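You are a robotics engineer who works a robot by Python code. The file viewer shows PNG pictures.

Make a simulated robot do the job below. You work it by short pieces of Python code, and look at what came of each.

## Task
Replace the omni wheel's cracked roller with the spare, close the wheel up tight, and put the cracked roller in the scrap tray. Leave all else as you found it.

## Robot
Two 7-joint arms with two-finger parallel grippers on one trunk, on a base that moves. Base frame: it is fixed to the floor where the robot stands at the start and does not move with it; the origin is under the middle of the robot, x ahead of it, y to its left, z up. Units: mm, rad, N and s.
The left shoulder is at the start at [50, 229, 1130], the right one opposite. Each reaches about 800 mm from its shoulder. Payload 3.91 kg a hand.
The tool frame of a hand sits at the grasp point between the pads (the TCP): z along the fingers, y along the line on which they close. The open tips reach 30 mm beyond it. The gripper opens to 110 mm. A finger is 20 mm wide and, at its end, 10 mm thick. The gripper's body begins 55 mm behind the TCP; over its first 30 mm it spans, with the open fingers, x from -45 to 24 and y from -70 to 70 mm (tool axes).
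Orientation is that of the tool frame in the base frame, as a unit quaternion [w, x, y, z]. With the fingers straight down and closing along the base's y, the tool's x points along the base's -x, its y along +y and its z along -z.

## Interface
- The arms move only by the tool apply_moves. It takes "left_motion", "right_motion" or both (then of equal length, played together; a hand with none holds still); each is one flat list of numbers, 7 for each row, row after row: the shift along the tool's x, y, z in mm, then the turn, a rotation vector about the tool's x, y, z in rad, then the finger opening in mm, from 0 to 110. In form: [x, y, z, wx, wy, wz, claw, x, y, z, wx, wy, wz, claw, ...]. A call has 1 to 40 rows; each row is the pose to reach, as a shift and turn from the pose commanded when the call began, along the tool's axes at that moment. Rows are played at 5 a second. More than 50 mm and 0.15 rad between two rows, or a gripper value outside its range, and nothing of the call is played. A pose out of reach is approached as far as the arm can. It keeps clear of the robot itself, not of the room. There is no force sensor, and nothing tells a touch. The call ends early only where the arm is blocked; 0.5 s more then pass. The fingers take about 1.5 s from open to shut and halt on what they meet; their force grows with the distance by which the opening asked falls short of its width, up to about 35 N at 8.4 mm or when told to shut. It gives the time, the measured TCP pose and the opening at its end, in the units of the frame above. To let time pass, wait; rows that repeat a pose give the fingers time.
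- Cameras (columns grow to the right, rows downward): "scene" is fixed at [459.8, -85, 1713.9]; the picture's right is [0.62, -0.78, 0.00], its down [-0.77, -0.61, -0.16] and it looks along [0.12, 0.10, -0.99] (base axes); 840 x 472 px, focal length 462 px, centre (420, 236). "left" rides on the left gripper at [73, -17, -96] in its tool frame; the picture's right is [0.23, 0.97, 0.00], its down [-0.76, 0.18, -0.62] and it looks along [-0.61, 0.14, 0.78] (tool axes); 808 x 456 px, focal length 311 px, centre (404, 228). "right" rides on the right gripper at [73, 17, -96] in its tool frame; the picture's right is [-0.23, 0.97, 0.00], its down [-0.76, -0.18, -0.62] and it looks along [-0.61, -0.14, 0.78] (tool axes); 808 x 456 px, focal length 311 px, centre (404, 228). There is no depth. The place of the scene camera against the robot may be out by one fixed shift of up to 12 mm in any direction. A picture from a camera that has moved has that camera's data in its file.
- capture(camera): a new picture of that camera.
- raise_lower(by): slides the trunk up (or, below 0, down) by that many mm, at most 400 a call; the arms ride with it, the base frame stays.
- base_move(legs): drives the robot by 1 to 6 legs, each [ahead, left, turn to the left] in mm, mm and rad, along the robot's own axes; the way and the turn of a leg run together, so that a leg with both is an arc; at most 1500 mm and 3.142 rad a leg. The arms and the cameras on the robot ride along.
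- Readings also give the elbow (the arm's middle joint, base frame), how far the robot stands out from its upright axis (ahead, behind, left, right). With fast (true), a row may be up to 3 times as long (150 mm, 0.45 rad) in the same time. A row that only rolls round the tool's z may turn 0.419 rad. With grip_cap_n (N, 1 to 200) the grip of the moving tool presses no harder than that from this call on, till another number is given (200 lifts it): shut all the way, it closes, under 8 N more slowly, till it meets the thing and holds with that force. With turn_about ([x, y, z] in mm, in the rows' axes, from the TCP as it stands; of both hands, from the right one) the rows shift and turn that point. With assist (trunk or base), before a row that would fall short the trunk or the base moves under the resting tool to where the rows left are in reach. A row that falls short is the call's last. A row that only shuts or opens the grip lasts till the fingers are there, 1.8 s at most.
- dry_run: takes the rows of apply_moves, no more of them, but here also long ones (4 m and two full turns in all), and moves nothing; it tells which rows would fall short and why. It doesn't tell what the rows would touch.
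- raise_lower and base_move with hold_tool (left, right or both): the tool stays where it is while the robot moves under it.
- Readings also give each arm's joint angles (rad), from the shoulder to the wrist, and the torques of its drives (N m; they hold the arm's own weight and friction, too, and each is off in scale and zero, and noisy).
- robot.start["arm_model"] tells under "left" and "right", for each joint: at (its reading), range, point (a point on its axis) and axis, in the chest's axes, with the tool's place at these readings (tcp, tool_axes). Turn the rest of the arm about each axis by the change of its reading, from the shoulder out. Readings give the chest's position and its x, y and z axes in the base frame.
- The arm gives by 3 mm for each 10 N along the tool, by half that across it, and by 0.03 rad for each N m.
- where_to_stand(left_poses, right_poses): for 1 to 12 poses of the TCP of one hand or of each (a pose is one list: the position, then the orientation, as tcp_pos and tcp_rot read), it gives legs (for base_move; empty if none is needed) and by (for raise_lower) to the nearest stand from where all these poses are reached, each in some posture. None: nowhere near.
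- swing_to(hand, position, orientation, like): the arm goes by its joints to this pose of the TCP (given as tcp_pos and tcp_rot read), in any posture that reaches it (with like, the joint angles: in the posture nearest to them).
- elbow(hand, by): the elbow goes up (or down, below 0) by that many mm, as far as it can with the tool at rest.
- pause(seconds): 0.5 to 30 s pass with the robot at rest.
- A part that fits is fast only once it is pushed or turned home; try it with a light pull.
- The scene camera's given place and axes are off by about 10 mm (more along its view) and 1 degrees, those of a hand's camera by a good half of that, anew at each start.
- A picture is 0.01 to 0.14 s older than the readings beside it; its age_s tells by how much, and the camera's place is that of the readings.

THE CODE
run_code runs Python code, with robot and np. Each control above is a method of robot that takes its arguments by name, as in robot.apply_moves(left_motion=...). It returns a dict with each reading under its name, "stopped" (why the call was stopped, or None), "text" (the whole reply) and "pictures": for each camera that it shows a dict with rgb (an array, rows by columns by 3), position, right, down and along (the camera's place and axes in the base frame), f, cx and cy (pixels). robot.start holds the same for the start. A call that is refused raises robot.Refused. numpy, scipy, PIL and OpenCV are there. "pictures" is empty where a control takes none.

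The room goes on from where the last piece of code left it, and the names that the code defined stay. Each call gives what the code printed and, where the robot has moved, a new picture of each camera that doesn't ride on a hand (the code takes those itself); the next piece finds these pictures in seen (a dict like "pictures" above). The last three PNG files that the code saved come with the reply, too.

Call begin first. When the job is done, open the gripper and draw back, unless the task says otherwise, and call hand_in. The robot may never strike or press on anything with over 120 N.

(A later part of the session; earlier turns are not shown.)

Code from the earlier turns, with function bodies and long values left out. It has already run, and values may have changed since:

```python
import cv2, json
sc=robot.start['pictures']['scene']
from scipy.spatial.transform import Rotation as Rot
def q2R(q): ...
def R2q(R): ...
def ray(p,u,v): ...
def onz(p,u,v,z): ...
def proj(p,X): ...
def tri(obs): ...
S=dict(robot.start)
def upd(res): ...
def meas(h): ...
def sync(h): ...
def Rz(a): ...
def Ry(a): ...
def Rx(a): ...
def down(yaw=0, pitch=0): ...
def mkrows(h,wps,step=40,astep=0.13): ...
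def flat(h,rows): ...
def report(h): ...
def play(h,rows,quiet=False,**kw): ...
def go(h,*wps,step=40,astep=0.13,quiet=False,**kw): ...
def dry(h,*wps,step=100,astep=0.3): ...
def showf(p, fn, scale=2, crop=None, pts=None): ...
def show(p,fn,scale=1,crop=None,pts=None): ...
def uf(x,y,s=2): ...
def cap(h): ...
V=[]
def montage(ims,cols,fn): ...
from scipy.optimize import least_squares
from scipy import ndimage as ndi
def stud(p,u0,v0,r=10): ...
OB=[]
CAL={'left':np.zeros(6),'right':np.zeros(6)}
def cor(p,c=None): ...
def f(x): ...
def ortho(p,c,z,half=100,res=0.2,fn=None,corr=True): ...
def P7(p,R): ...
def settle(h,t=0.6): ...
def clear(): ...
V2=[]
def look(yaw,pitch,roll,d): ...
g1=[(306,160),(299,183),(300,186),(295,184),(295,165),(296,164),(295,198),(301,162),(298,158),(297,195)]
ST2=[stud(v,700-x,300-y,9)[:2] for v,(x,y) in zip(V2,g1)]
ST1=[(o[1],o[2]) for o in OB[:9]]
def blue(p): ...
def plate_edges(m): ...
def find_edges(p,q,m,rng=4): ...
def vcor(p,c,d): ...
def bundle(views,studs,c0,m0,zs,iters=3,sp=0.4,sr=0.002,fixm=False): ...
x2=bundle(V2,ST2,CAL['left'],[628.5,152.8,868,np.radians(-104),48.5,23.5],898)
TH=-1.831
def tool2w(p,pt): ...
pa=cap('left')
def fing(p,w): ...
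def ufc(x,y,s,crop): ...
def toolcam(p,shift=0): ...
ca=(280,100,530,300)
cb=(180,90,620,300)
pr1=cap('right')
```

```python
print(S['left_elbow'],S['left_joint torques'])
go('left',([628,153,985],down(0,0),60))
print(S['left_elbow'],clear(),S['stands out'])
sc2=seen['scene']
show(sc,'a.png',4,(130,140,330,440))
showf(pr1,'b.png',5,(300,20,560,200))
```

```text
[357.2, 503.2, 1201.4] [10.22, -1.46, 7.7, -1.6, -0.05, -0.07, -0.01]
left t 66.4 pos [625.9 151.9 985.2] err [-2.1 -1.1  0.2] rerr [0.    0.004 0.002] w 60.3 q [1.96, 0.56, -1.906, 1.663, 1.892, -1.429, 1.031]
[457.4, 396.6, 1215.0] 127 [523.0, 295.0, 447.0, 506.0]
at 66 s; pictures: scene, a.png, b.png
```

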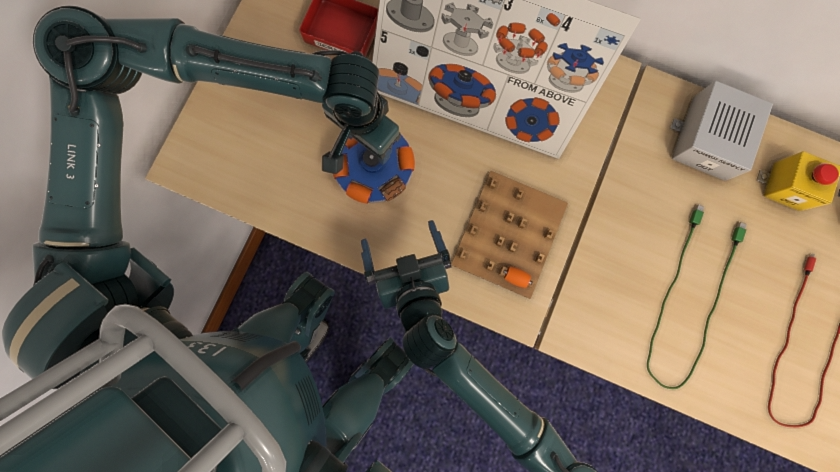

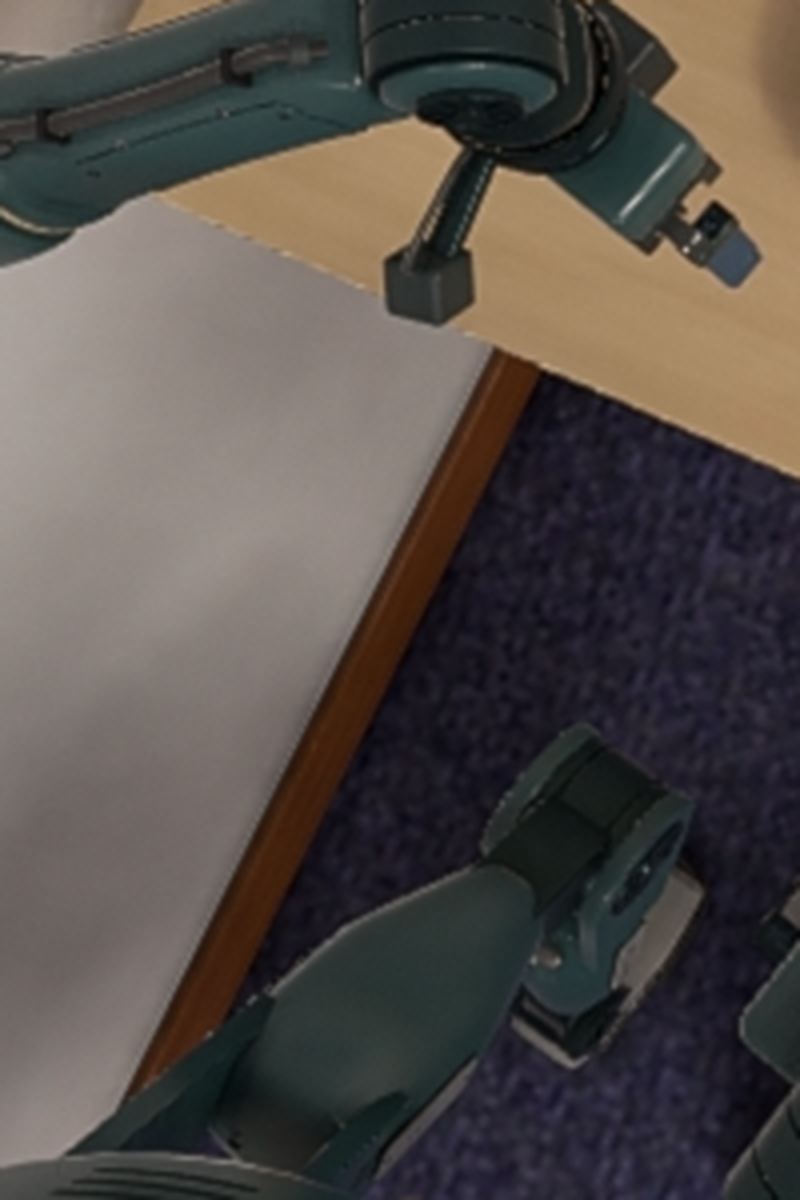

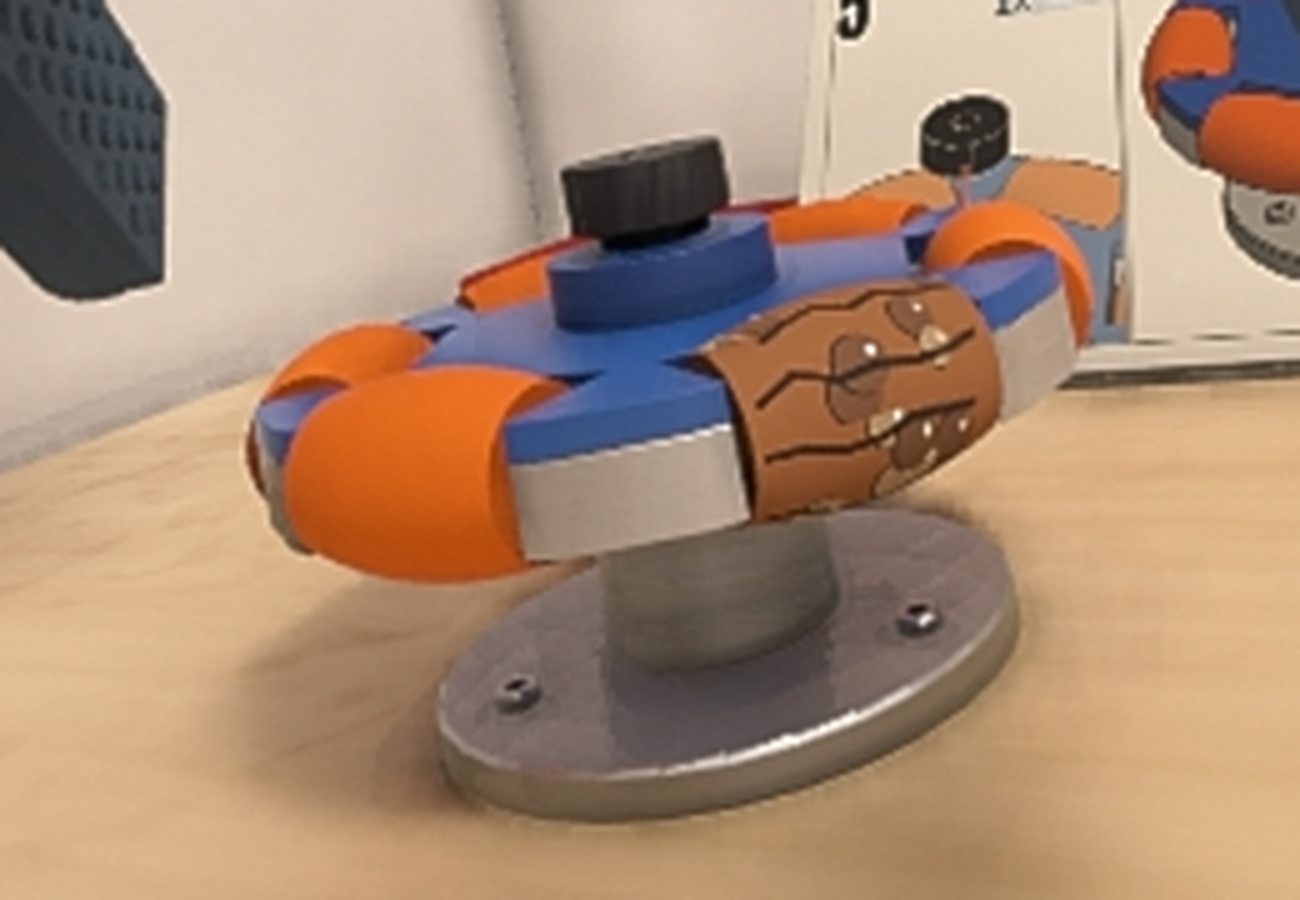

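```python
r_=upd(robot.base_move(legs=[[20,-45,0]])); print(r_['stopped'],S['robot x, y, heading'],S['chest position'])
sync('left');sync('right')
go('left',([660,250,1010],down(0,0.1)))
print(S['left_elbow'],clear())
go('left',([680,320,1020],down(0.3,0.15)))
print(S['left_elbow'],clear())
go('right',([540,-30,1000],down(0.3,0.4)))
```

```text
None [168.9, -27.2, -0.003] [169.0, -25.4, 1115.1]
left t 69.0 pos [ 661.   250.3 1008. ] err [ 1.   0.3 -2. ] rerr [-0.002 -0.002  0.002] w 60.3 q [2.025, 0.923, -1.927, 1.703, 1.772, -1.473, 0.74]
[406.6, 439.2, 1200.2] 72
left t 70.0 pos [ 683.5  318.4 1020.8] err [ 3.5 -1.6  0.8] rerr [-0.004 -0.004  0.002] w 60.3 q [2.056, 0.991, -1.958, 1.583, 1.721, -1.492, 0.855]
[389.1, 451.7, 1197.8] 55
right t 71.8 pos [ 538.8  -28.6 1000.4] err [-1.2  1.4  0.4] rerr [-0.007 -0.    -0.004] w 110.0 q [1.447, 0.309, -1.248, 2.138, -1.93, 1.836, -1.744]
at 72 s; pictures: scene
```

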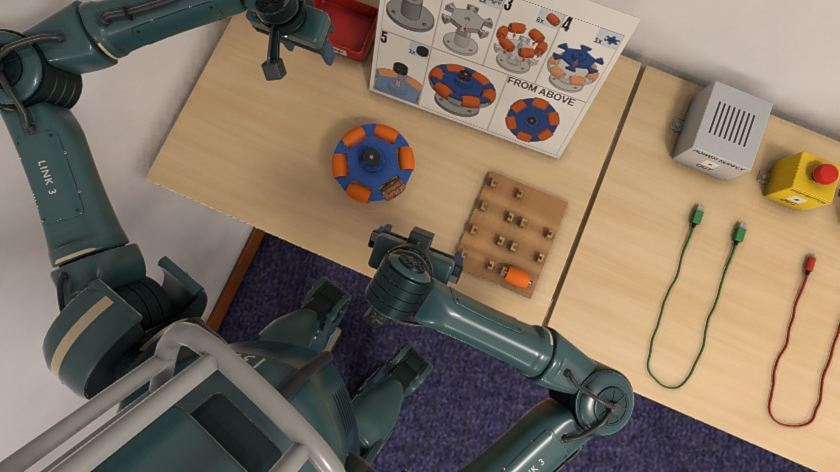

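```python
RP=[([590,110,985],down(0.6,0.2)),([560,70,975],down(0.8,0.55)),([600,90,985],Rx(0.35)@down(0,0.1)),([615,120,965],down(0,0)),([615,120,965],down(-0.9,0)),([615,110,965],down(-1.8,0)),([615,100,985],Rx(0.3)@down(-1.8,0)),([615,120,965],down(-2.8,0)),([610,110,1010],down(-1.0,0.0)),([612,110,965],down(0.5,0))]
res=robot.dry_run(right_motion=flat('right',mkrows('right',RP[:6],150,0.5))); print(res['text'])
```

```text
every row is in reach
at 72 s; pictures: scene
```

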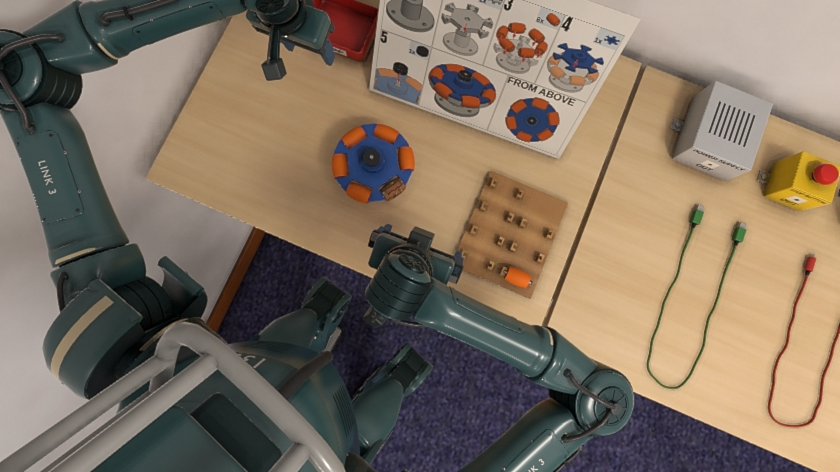

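```python
V3=[]
for P,R in RP:
    r_=go('right',(P,R),astep=0.14,quiet=True)
    if r_['stopped']: break
    settle('right'); report('right')
    V3.append(cap('right'))
montage([v['rgb'][:300,100:700][::-1,::-1] for v in V3],3,'a.png')
```

```text
right t 73.6 pos [587.7 109.2 984.2] err [-2.3 -0.8 -0.8] rerr [ 0.001 -0.003 -0.009] w 110.0 q [1.518, -0.105, -1.353, 1.447, -1.815, 1.663, -2.229]
right t 75.3 pos [560.5  71.  975.6] err [0.5 1.  0.6] rerr [-0.003 -0.003 -0.005] w 110.0 q [1.438, 0.185, -1.396, 1.962, -2.082, 1.438, -2.194]
right t 77.6 pos [600.9  90.4 986. ] err [0.9 0.4 1. ] rerr [-0.002  0.001 -0.001] w 110.0 q [1.379, 0.051, -1.21, 1.566, -1.831, 1.555, -1.693]
right t 79.4 pos [615.6 117.7 964.9] err [ 0.6 -2.3 -0.1] rerr [-0.002 -0.    -0.004] w 110.0 q [1.497, -0.251, -1.335, 1.073, -1.758, 1.758, -1.847]
right t 81.8 pos [615.4 120.5 965.1] err [0.4 0.5 0.1] rerr [-0.002  0.001 -0.002] w 110.0 q [1.557, -0.251, -1.403, 1.052, -1.667, 1.716, -0.946]
right t 84.2 pos [615.5 109.3 966.3] err [ 0.5 -0.7  1.3] rerr [0.    0.003 0.001] w 110.0 q [1.548, -0.211, -1.389, 1.107, -1.674, 1.726, -0.04]
right t 85.8 pos [615.   99.3 986.1] err [ 0.  -0.7  1.1] rerr [-0.009 -0.001 -0.006] w 110.0 q [1.475, -0.012, -1.276, 1.365, -1.669, 1.552, 0.009]
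right t 88.4 pos [614.1 119.9 967.1] err [-0.9 -0.1  2.1] rerr [-0.006 -0.001  0.   ] w 110.0 q [1.524, -0.258, -1.358, 1.054, -1.726, 1.747, 0.949]
right t 92.0 pos [ 610.4  110.5 1012.1] err [0.4 0.5 2.1] rerr [-0.002 -0.004 -0.003] w 110.0 q [1.66, -0.218, -1.395, 1.094, -1.569, 1.752, -0.822]
right t 95.1 pos [610.8 110.  966.1] err [-1.2  0.   1.1] rerr [ 0.001 -0.004 -0.001] w 110.0 q [1.592, -0.199, -1.466, 1.131, -1.597, 1.669, -2.316]
at 95 s; pictures: scene, a.png
```

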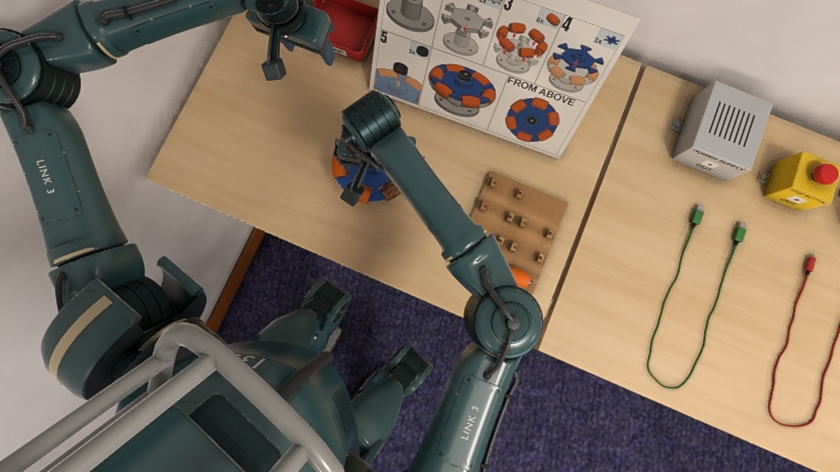

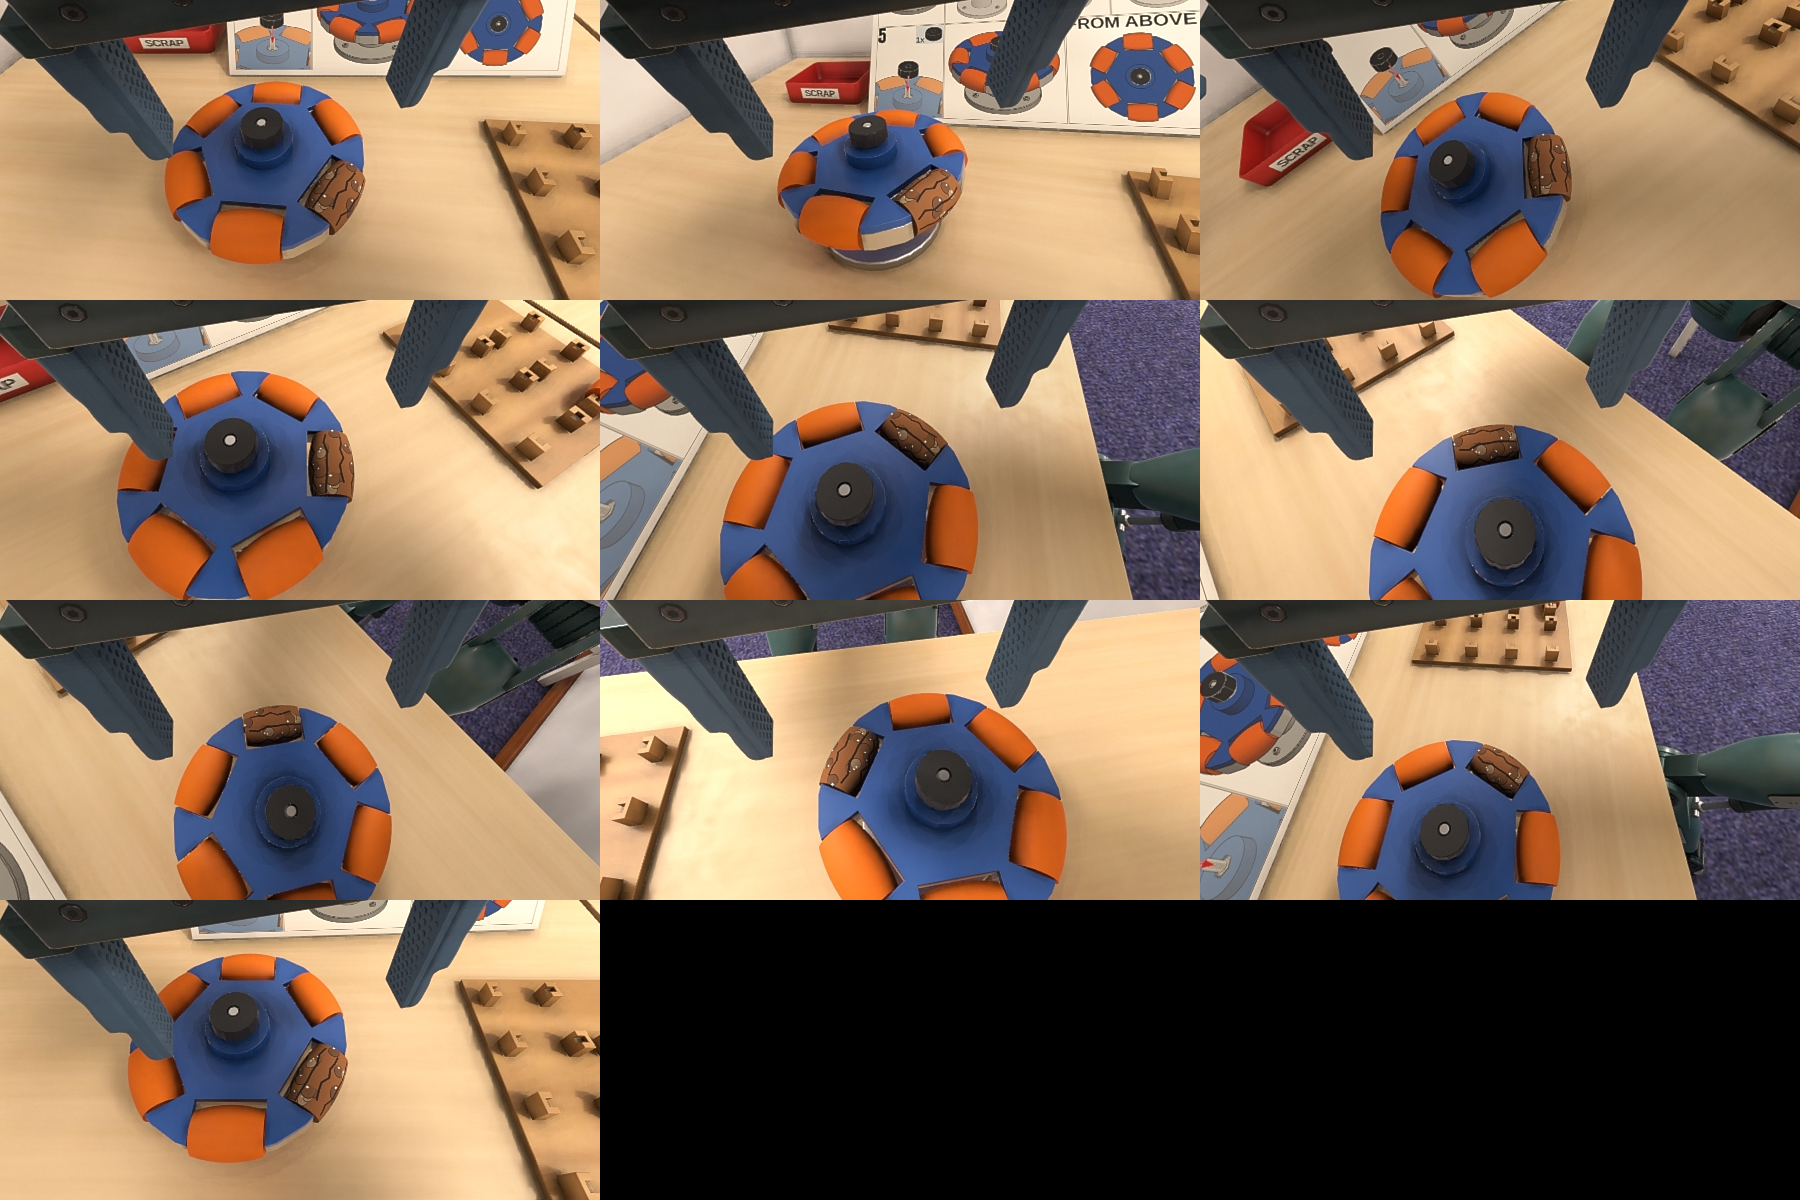

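```python
g3=[(261,122),(268,125),(248,160),(230,140),(244,189),(305,229),(290,211),(343,175),(244,229),(233,111)]
ST3=[stud(v,700-x,300-y,8)[:2] for v,(x,y) in zip(V3,g3)]
def f(x):
    r=[proj(cor(p,x[3:]),x[:3])-uv for p,uv in zip(V3,ST3)]
    return np.r_[np.ravel(r)/0.6,x[3:6]/5,x[6:9]/0.012]
s=least_squares(f,np.r_[628,153,898,np.zeros(6)],x_scale='jac'); print(s.x)
x3=bundle(V3,ST3,s.x[3:],[s.x[0],s.x[1],s.x[2]-29.4,TH,48,23],s.x[2])
CAL['right']=x3[:6].copy()
V4=[]
for P,R in [([620,-196,940],down(0.28,0)),([620,-196,900],down(-1.29,0)),([620,-196,900],down(-2.86,0)),([620,-196,900],down(0.28,0))]:
    r_=go('right',(P,R),astep=0.14,quiet=True)
    if r_['stopped']: break
    settle('right'); report('right')
    V4.append(cap('right'))
montage([cv2.resize(v['rgb'][:260,200:600][::-1,::-1],None,fx=2,fy=2,interpolation=cv2.INTER_CUBIC) for v in V4],2,'a.png')
```

```text
[626.287 151.101 897.298  -3.314   1.848  -7.39    0.002   0.002  -0.014]
cost 171.0 [74, 63, 75, 71, 64, 52, 67, 74, 55, 69]
[ -4.143   3.299 -12.191   0.009   0.002   0.001 627.278 152.592 864.178
  -1.831  48.845  22.953 894.392]
cost 82.4 [78, 60, 71, 75, 68, 52, 71, 76, 57, 69]
[ -4.183   3.286 -12.027   0.008   0.003  -0.001 627.202 152.457 864.973
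  -1.828  48.106  22.885 894.938]
cost 68.9 [78, 60, 72, 76, 68, 52, 72, 77, 57, 69]
[ -4.151   3.2   -11.498   0.008   0.003  -0.    627.17  152.263 865.525
  -1.829  47.795  22.794 895.297]
sd [0.757 1.138 2.765 0.002 0.005 0.005 0.394 0.572 1.278 0.007 0.631 0.303
 1.214]
[[-0.194  0.246 -0.246  0.426  1.047  0.086]
 [ 0.416  0.281 -0.061  0.348  0.135 -0.503]
 [-0.008 -1.052 -0.284 -1.327  0.285 -1.41 ]
 [-0.227  0.24   0.145  0.683  0.45   0.779]
 [ 0.025  0.25  -0.122  0.662  0.514 -0.102]
 [-0.278 -0.303  0.068 -0.725  0.585  0.32 ]
 [ 0.33  -0.321  0.166 -1.428 -1.043  0.441]
 [ 0.572  0.128  0.146 -0.182 -1.038 -0.038]
 [-0.47  -0.25   0.141 -0.876  1.578 -0.083]
 [ 0.018  0.101 -0.009  0.362 -0.212  0.326]]
right t 97.8 pos [ 617.8 -196.5  941.3] err [-2.2 -0.5  1.3] rerr [ 0.002 -0.002  0.005] w 110.0 q [1.491, 0.74, -1.424, 1.831, -1.604, 1.674, -2.344]
right t 101.3 pos [ 619.9 -196.4  901.7] err [-0.1 -0.4  1.7] rerr [-0.     0.003 -0.003] w 110.0 q [1.388, 0.733, -1.429, 1.815, -1.698, 1.623, -0.784]
right t 104.6 pos [ 619.5 -196.9  901.5] err [-0.5 -0.9  1.5] rerr [-0.004  0.001 -0.005] w 110.0 q [1.328, 0.724, -1.349, 1.817, -1.733, 1.676, 0.782]
right t 110.4 pos [ 619.9 -196.9  900.2] err [-0.1 -0.9  0.2] rerr [ 0.    -0.002 -0.003] w 110.0 q [1.408, 0.742, -1.459, 1.82, -1.689, 1.6, -2.353]
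at 110 s; pictures: scene, a.png
```

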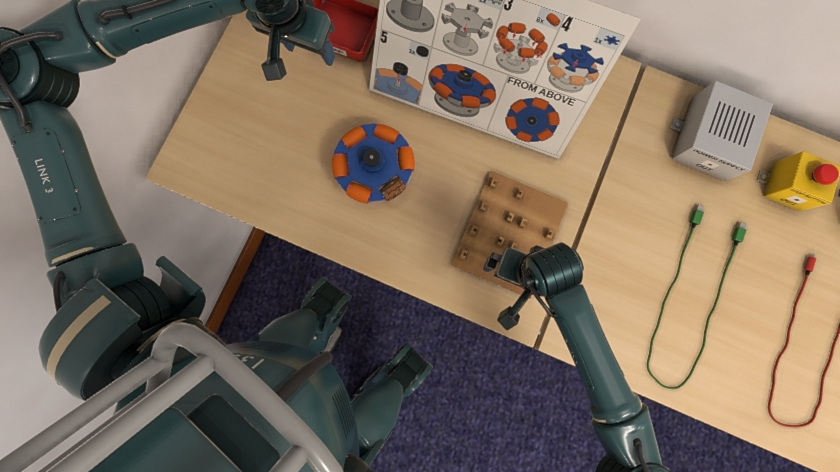

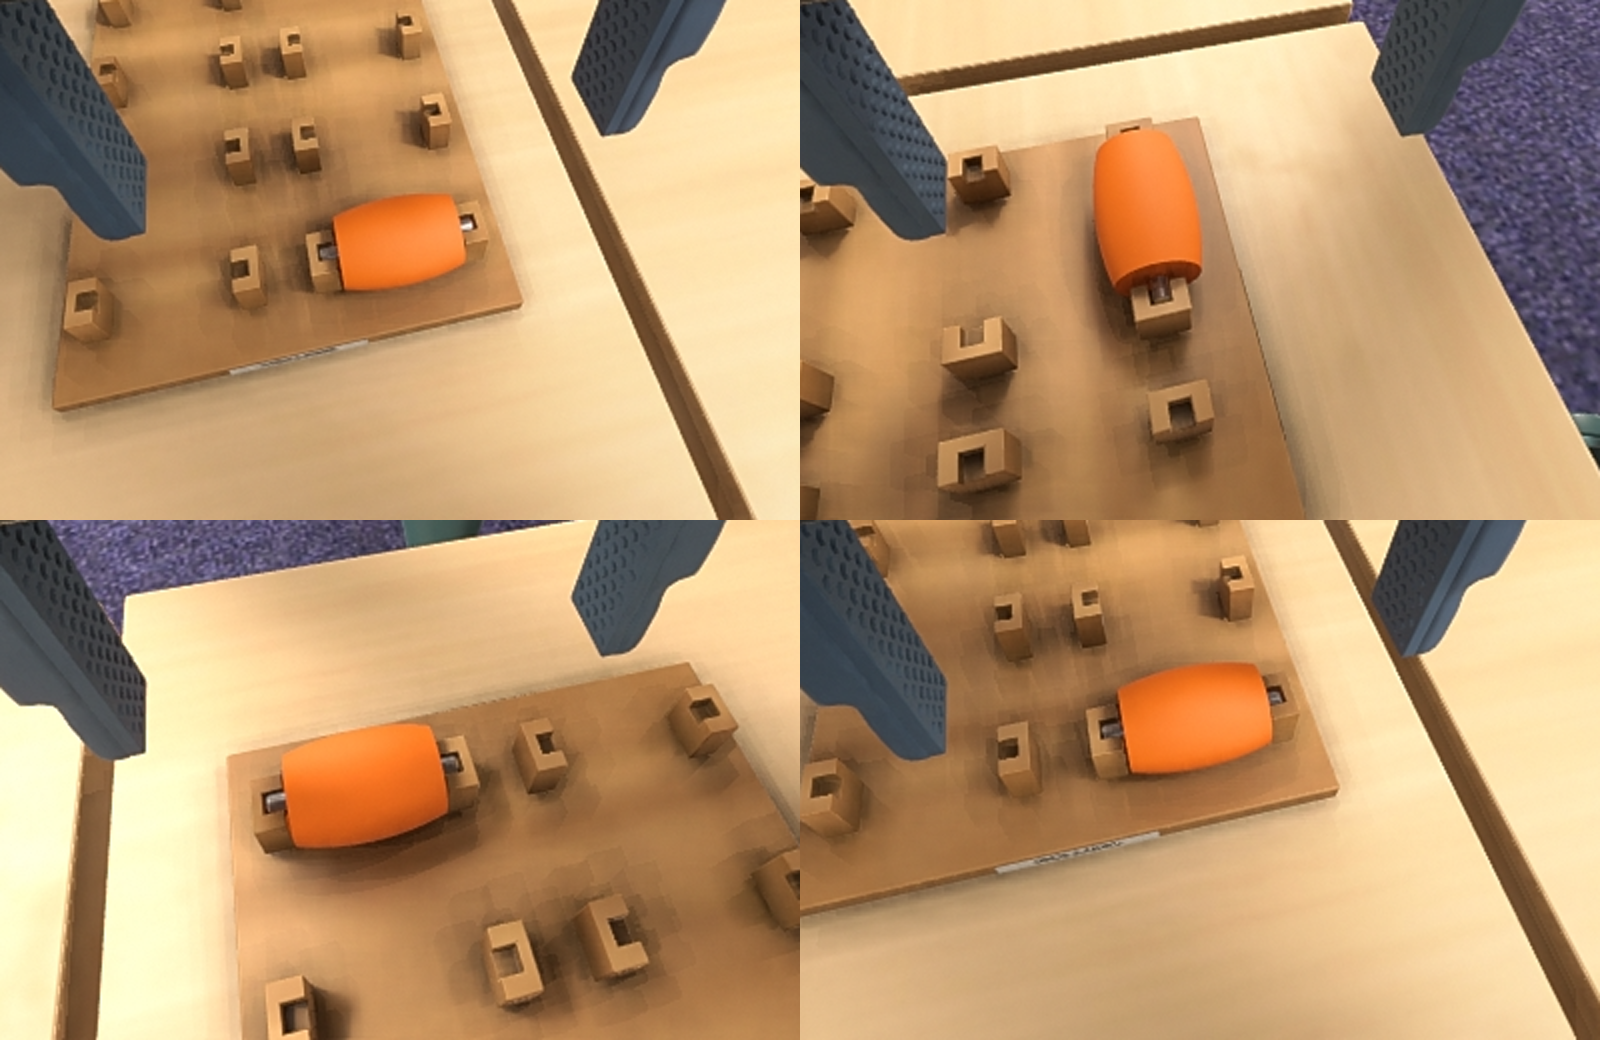

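```python
go('right',([560,-120,960],down(0.28,0),35)); go('right',(None,None,35))
pb=cap('right'); 
cc=(280,100,530,300); cd=(270,110,570,270)
showf(pb,'a.png',5,cc,fing(pb,pb['w'])); showf(V4[0],'b.png',5,cd,fing(V4[0],110))
```

```text
right t 111.4 pos [ 559.3 -122.   960.1] err [-0.7 -2.   0.1] rerr [-0.008 -0.003 -0.003] w 39.4 q [1.539, 0.581, -1.426, 1.979, -1.55, 1.705, -2.026]
right t 111.7 pos [ 561.1 -120.5  960.3] err [ 1.1 -0.5  0.3] rerr [-0.008 -0.001 -0.003] w 34.4 q [1.538, 0.581, -1.426, 1.977, -1.55, 1.703, -2.026]
at 112 s; pictures: scene, a.png, b.png
```

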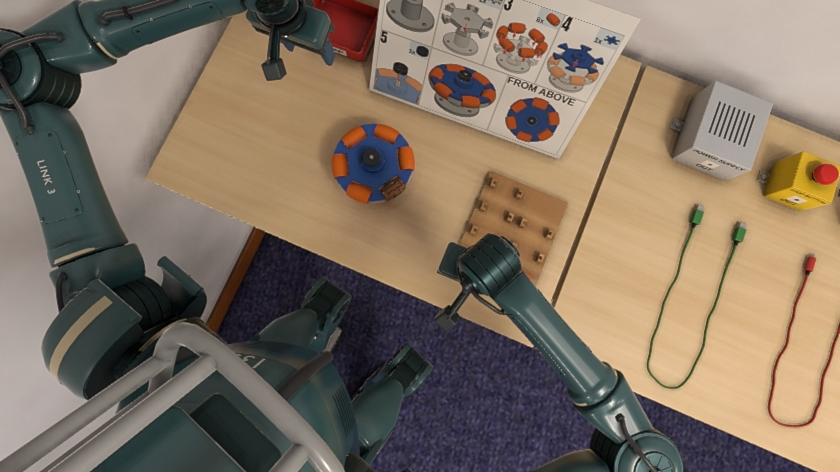

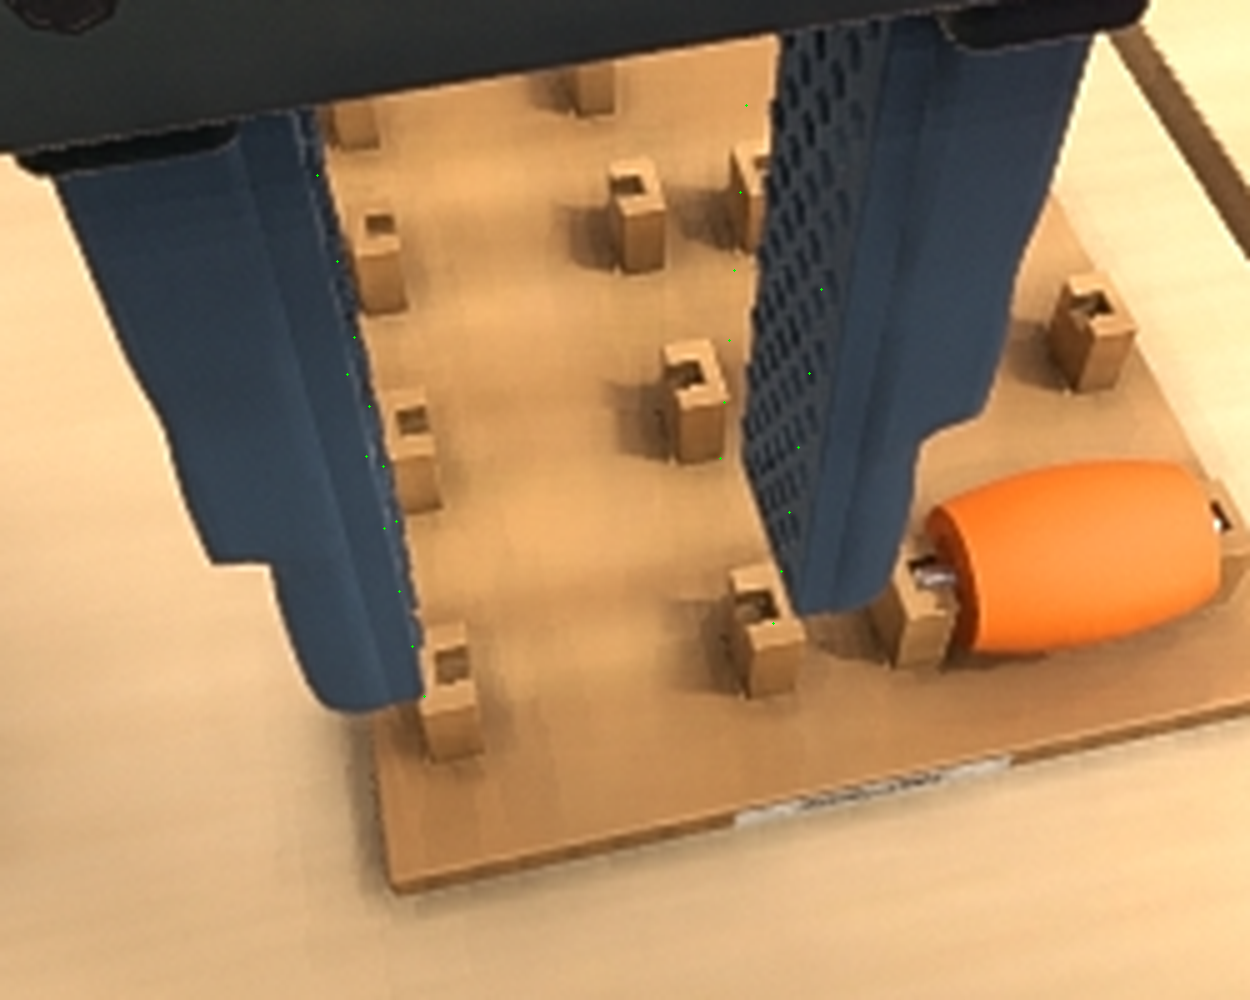

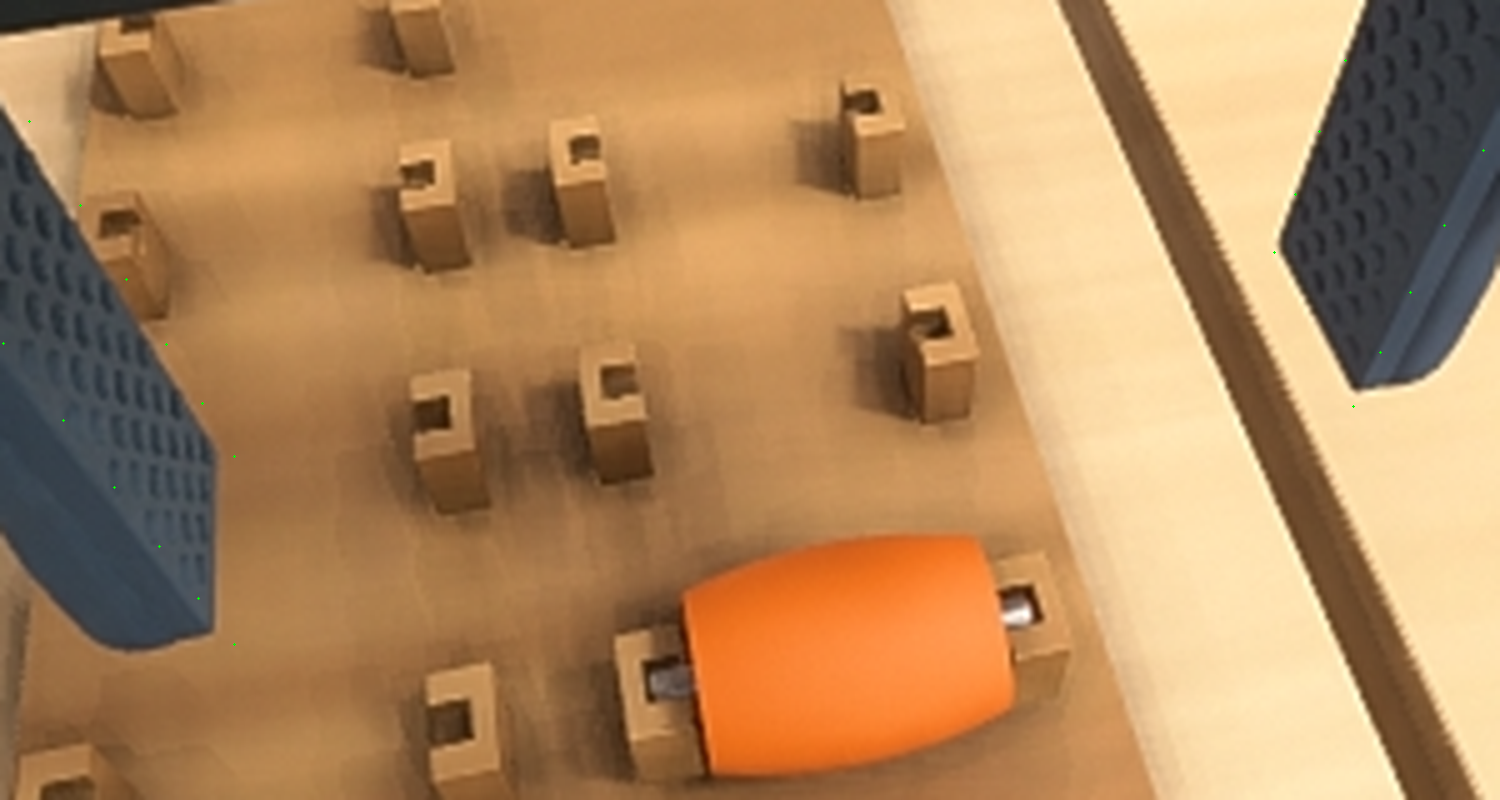

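```python
settle('right',1.0); pb=cap('right'); print(pb['w'])
showf(pb,'a.png',5,cc,fing(pb,pb['w']))
```

```text
34.4
at 113 s; pictures: scene, a.png
```

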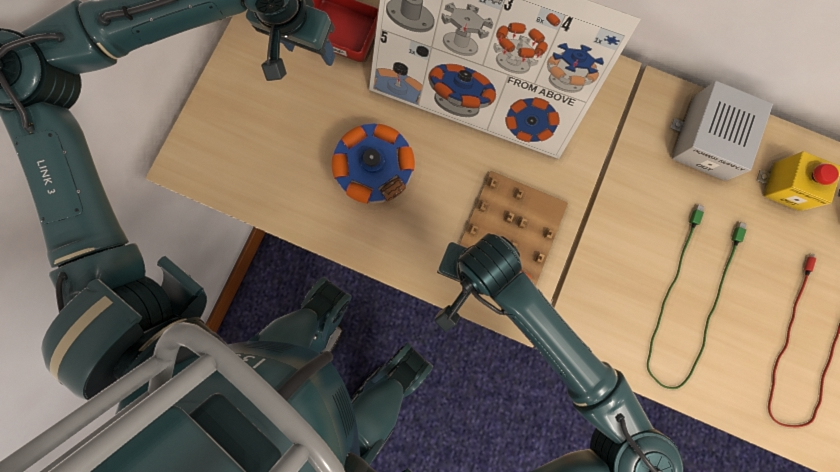

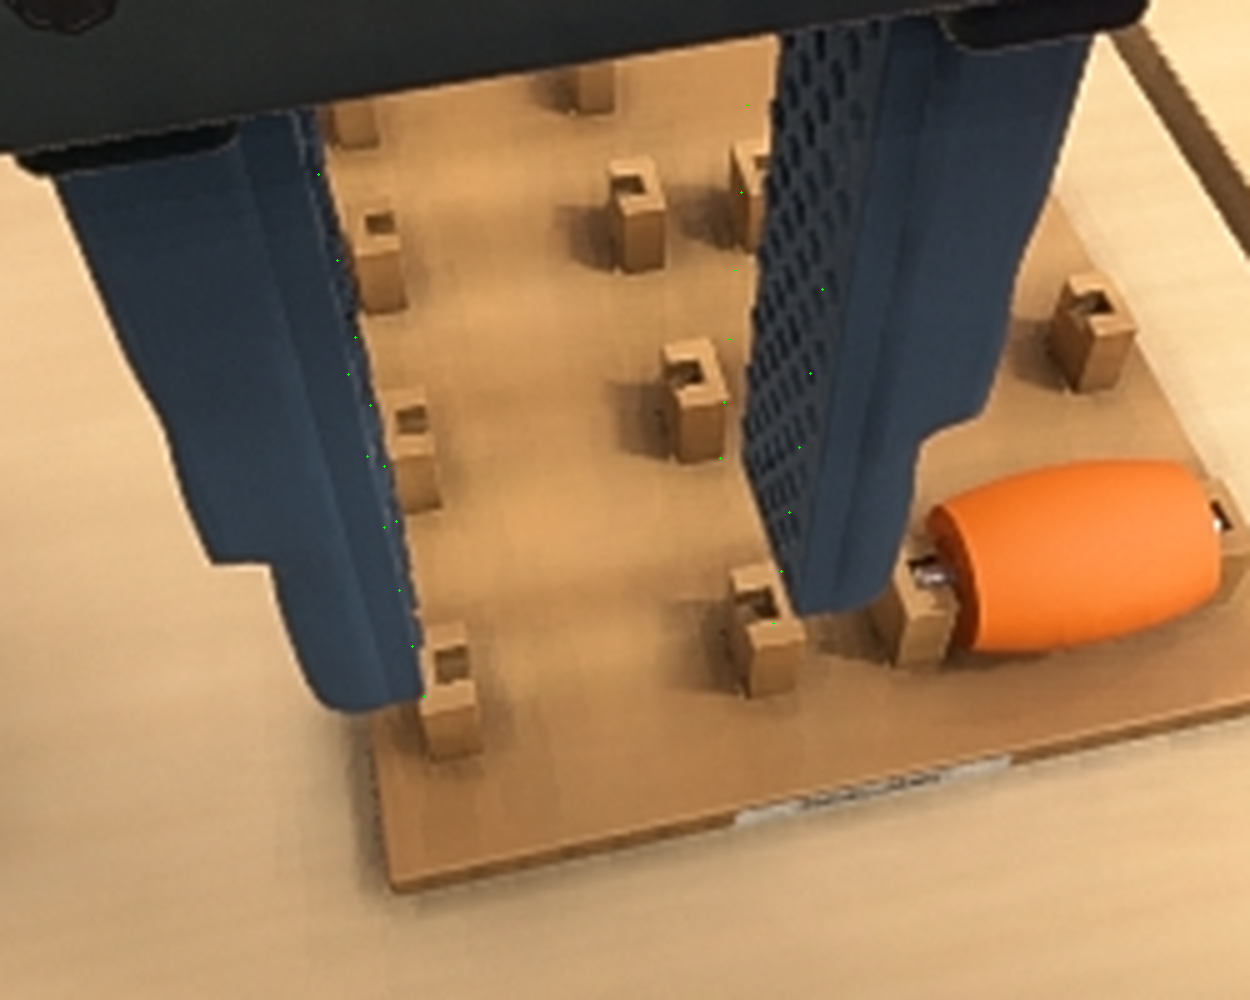

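```python
FO=[(pb,1,1,ufc(422,695,5,cc)),(pb,-1,-1,ufc(742,462,5,cc)),(pb,-1,1,ufc(797,615,5,cc)),
(V4[0],1,-1,ufc(218,455,5,cd)),(V4[0],1,1,ufc(213,632,5,cd)),(V4[0],-1,-1,ufc(1279,243,5,cd)),(V4[0],-1,1,ufc(1356,390,5,cd)),
(pa,1,-1,ufc(485,500,5,ca)),(pa,1,1,ufc(418,690,5,ca)),(pa,-1,1,ufc(846,790,5,ca)),
(V2[0],1,-1,ufc(450,343,4,cb)),(V2[0],1,1,ufc(375,478,4,cb)),(V2[0],-1,-1,ufc(1402,552,4,cb)),(V2[0],-1,1,ufc(1409,716,4,cb))]
from scipy.sparse import lil_matrix
views=V2+V3; studs=ST2+ST3; n=len(views)
# x: calL 0:6, calR 6:12, model 12:18, zs 18, finger 19:22, shift of 2nd set 22:25, f scale L,R 25:27, per view 27:
x=np.r_[x2[:6],x3[:6],x2[6:13],9.5,0.5,26,0,0,0,0,0,x2[13:],x3[13:]]
def vq(x,i):
    p=views[i]; L=p['h']=='left'
    d=x[27+6*i:33+6*i].copy()
    if not L: d[:3]+=x[22:25]
    q=vcor(p,x[:6] if L else x[6:12],d); q['f']=p['f']*(1+x[25 if L else 26]); return q
for it in range(2):
    E=[find_edges(p,vq(x,i),x[12:18],5 if it==0 else 3) for i,p in enumerate(views)]
    E=[(np.array([e[0] for e in ee]),np.array([e[1] for e in ee]),np.array([e[2] for e in ee])) for ee in E]
    def ffin(x):
        r=[]
        for p,sy,sx,uv in FO:
            L=p['h']=='left'; q=cor(p,x[:6] if L else x[6:12]); q['f']=p['f']*(1+x[25 if L else 26])
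            r.append(proj(q,tool2w(p,[sx*x[19],sy*(p['w']/2+x[20]),x[21]]))-uv)
        return np.array(r)
    def f(x):
        P=plate_edges(x[12:18])[0]; r=[]
        for i,p in enumerate(views):
            q=vq(x,i); idx,uv,nn=E[i]
            r.append(((proj(q,P[idx])-uv)*nn).sum(1)/1.0)
            r.append((proj(q,[x[12],x[13],x[18]])-studs[i])/0.3)
        d=x[27:].reshape(-1,6)
        r+=[ffin(x).ravel()/0.6,d[:,:3].ravel()/0.4,d[:,3:].ravel()/0.002,x[:3]/6,x[3:6]/0.012,x[6:9]/6,x[9:12]/0.012,x[22:25]/1.0,x[25:27]/0.01]
        return np.concatenate(r)
    s=least_squares(f,x,loss='soft_l1',x_scale='jac',max_nfev=25); x=s.x
    sd=np.sqrt(np.diag(np.linalg.inv(s.jac.T@s.jac)))
    print(s.cost); print(x[:27]); 
print(sd[:27]); print(ffin(x).T); xj=x.copy()
```

```text
192.52092866784614
[  2.233   7.564   1.995   0.008  -0.002  -0.013  -4.079   5.014 -15.741
   0.009   0.002   0.001 627.932 152.693 867.898  -1.831  48.091  22.853
 897.302   9.607   1.104  26.035   0.548   0.473   0.005   0.018   0.011]
143.48135677136628
[  2.162   7.345   3.311   0.008  -0.002  -0.013  -4.204   4.718 -15.114
   0.008   0.002   0.002 627.904 152.635 867.73   -1.831  47.914  22.869
 897.335   9.58    1.002  26.225   0.581   0.469   0.218   0.013   0.009]
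[0.412 0.739 1.375 0.002 0.002 0.002 0.507 0.738 1.57  0.002 0.003 0.002
 0.227 0.254 0.708 0.003 0.291 0.141 0.686 0.16  0.326 0.964 0.339 0.382
 0.542 0.005 0.005]
[[ 2.086  2.429  3.042 -0.521 -1.311 -1.137 -1.073  0.984  0.571  0.752
  -0.714 -0.866 -1.483 -0.826]
 [ 1.574  1.944  1.109 -0.076 -0.921 -0.341 -0.533 -1.516  0.284  0.558
  -0.272 -0.446  0.699 -1.137]]
at 113 s; pictures: none, as the robot has not moved
```

```python
CAL['left']=np.r_[xj[:6],xj[25]]; CAL['right']=np.r_[xj[6:12],xj[26]]
_cor=cor
def cor(p,c=None):
    if c is None: c=CAL[p.get('h','left')]
    q=_cor(p,c)
    if len(c)>6: q['f']=p['f']*(1+c[6])
    return q
WC=np.array([627.8,152.6]); TH=-1.831
def circ(c,r,z,n=72): 
    a=np.linspace(0,2*np.pi,n,endpoint=False); return np.c_[c[0]+r*np.cos(a),c[1]+r*np.sin(a),np.full(n,z)]
def overlay(p,P,fn,scale=6,crop=None,half=(110,80),flip=True):
    q=cor(p); uv=proj(q,np.vstack(P))
    if crop is None:
        c=uv.mean(0); crop=(int(c[0]-half[0]),int(c[1]-half[1]),int(c[0]+half[0]),int(c[1]+half[1]))
    (showf if flip else show)(p,fn,scale,crop,uv); return crop
def axis_z(p,u,v,c):
    # height and lateral offset where a pixel's ray passes the vertical plane through c facing the camera
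    o,d=ray(cor(p),u,v); n=np.r_[np.array(c)-o[:2],0]; n/=np.linalg.norm(n)
    t=(np.r_[c,0]-o)@n/(d@n); X=o+t*d; return X[2],(X[:2]-c)@np.array([-n[1],n[0]])
ce=(300,20,560,200)
for nm,xy in dict(nutTL=(561,170),nutTR=(722,140),nutBL=(570,228),nutBR=(731,198),bossTL=(548,265),bossTR=(772,222),bossBL=(554,316),bossBR=(777,275),colL=(600,243),colR=(706,228)).items():
    print(nm,np.round(axis_z(pr1,*ufc(*xy,5,ce),WC),1))
print(overlay(pr1,[circ(WC,16,898,36),circ(WC,16,885,36),circ(WC,23,879,36),circ(WC,23,867.7,36),circ(WC,79,867.7),circ(WC,79,862.5),circ(WC,79,849),circ(WC,60,797)],'a.png',7,crop=(320,30,530,190)))
overlay(V3[1],[circ(WC,16,898,36),circ(WC,23,879,36),circ(WC,79,867.7),circ(WC,79,862.5),circ(WC,79,849),circ(WC,60,797)],'b.png',6,half=(110,100))
```

```text
nutTL [895.6  16.9]
nutTR [894.9 -15.3]
nutBL [884.2  17.2]
nutBR [883.4 -14.9]
bossTL [878.1  22.6]
bossTR [877.1 -22. ]
bossBL [868.3  23.2]
bossBR [866.8 -21. ]
colL [880.2  12. ]
colR [878.7  -8.9]
(320, 30, 530, 190)
at 113 s; pictures: a.png, b.png
```

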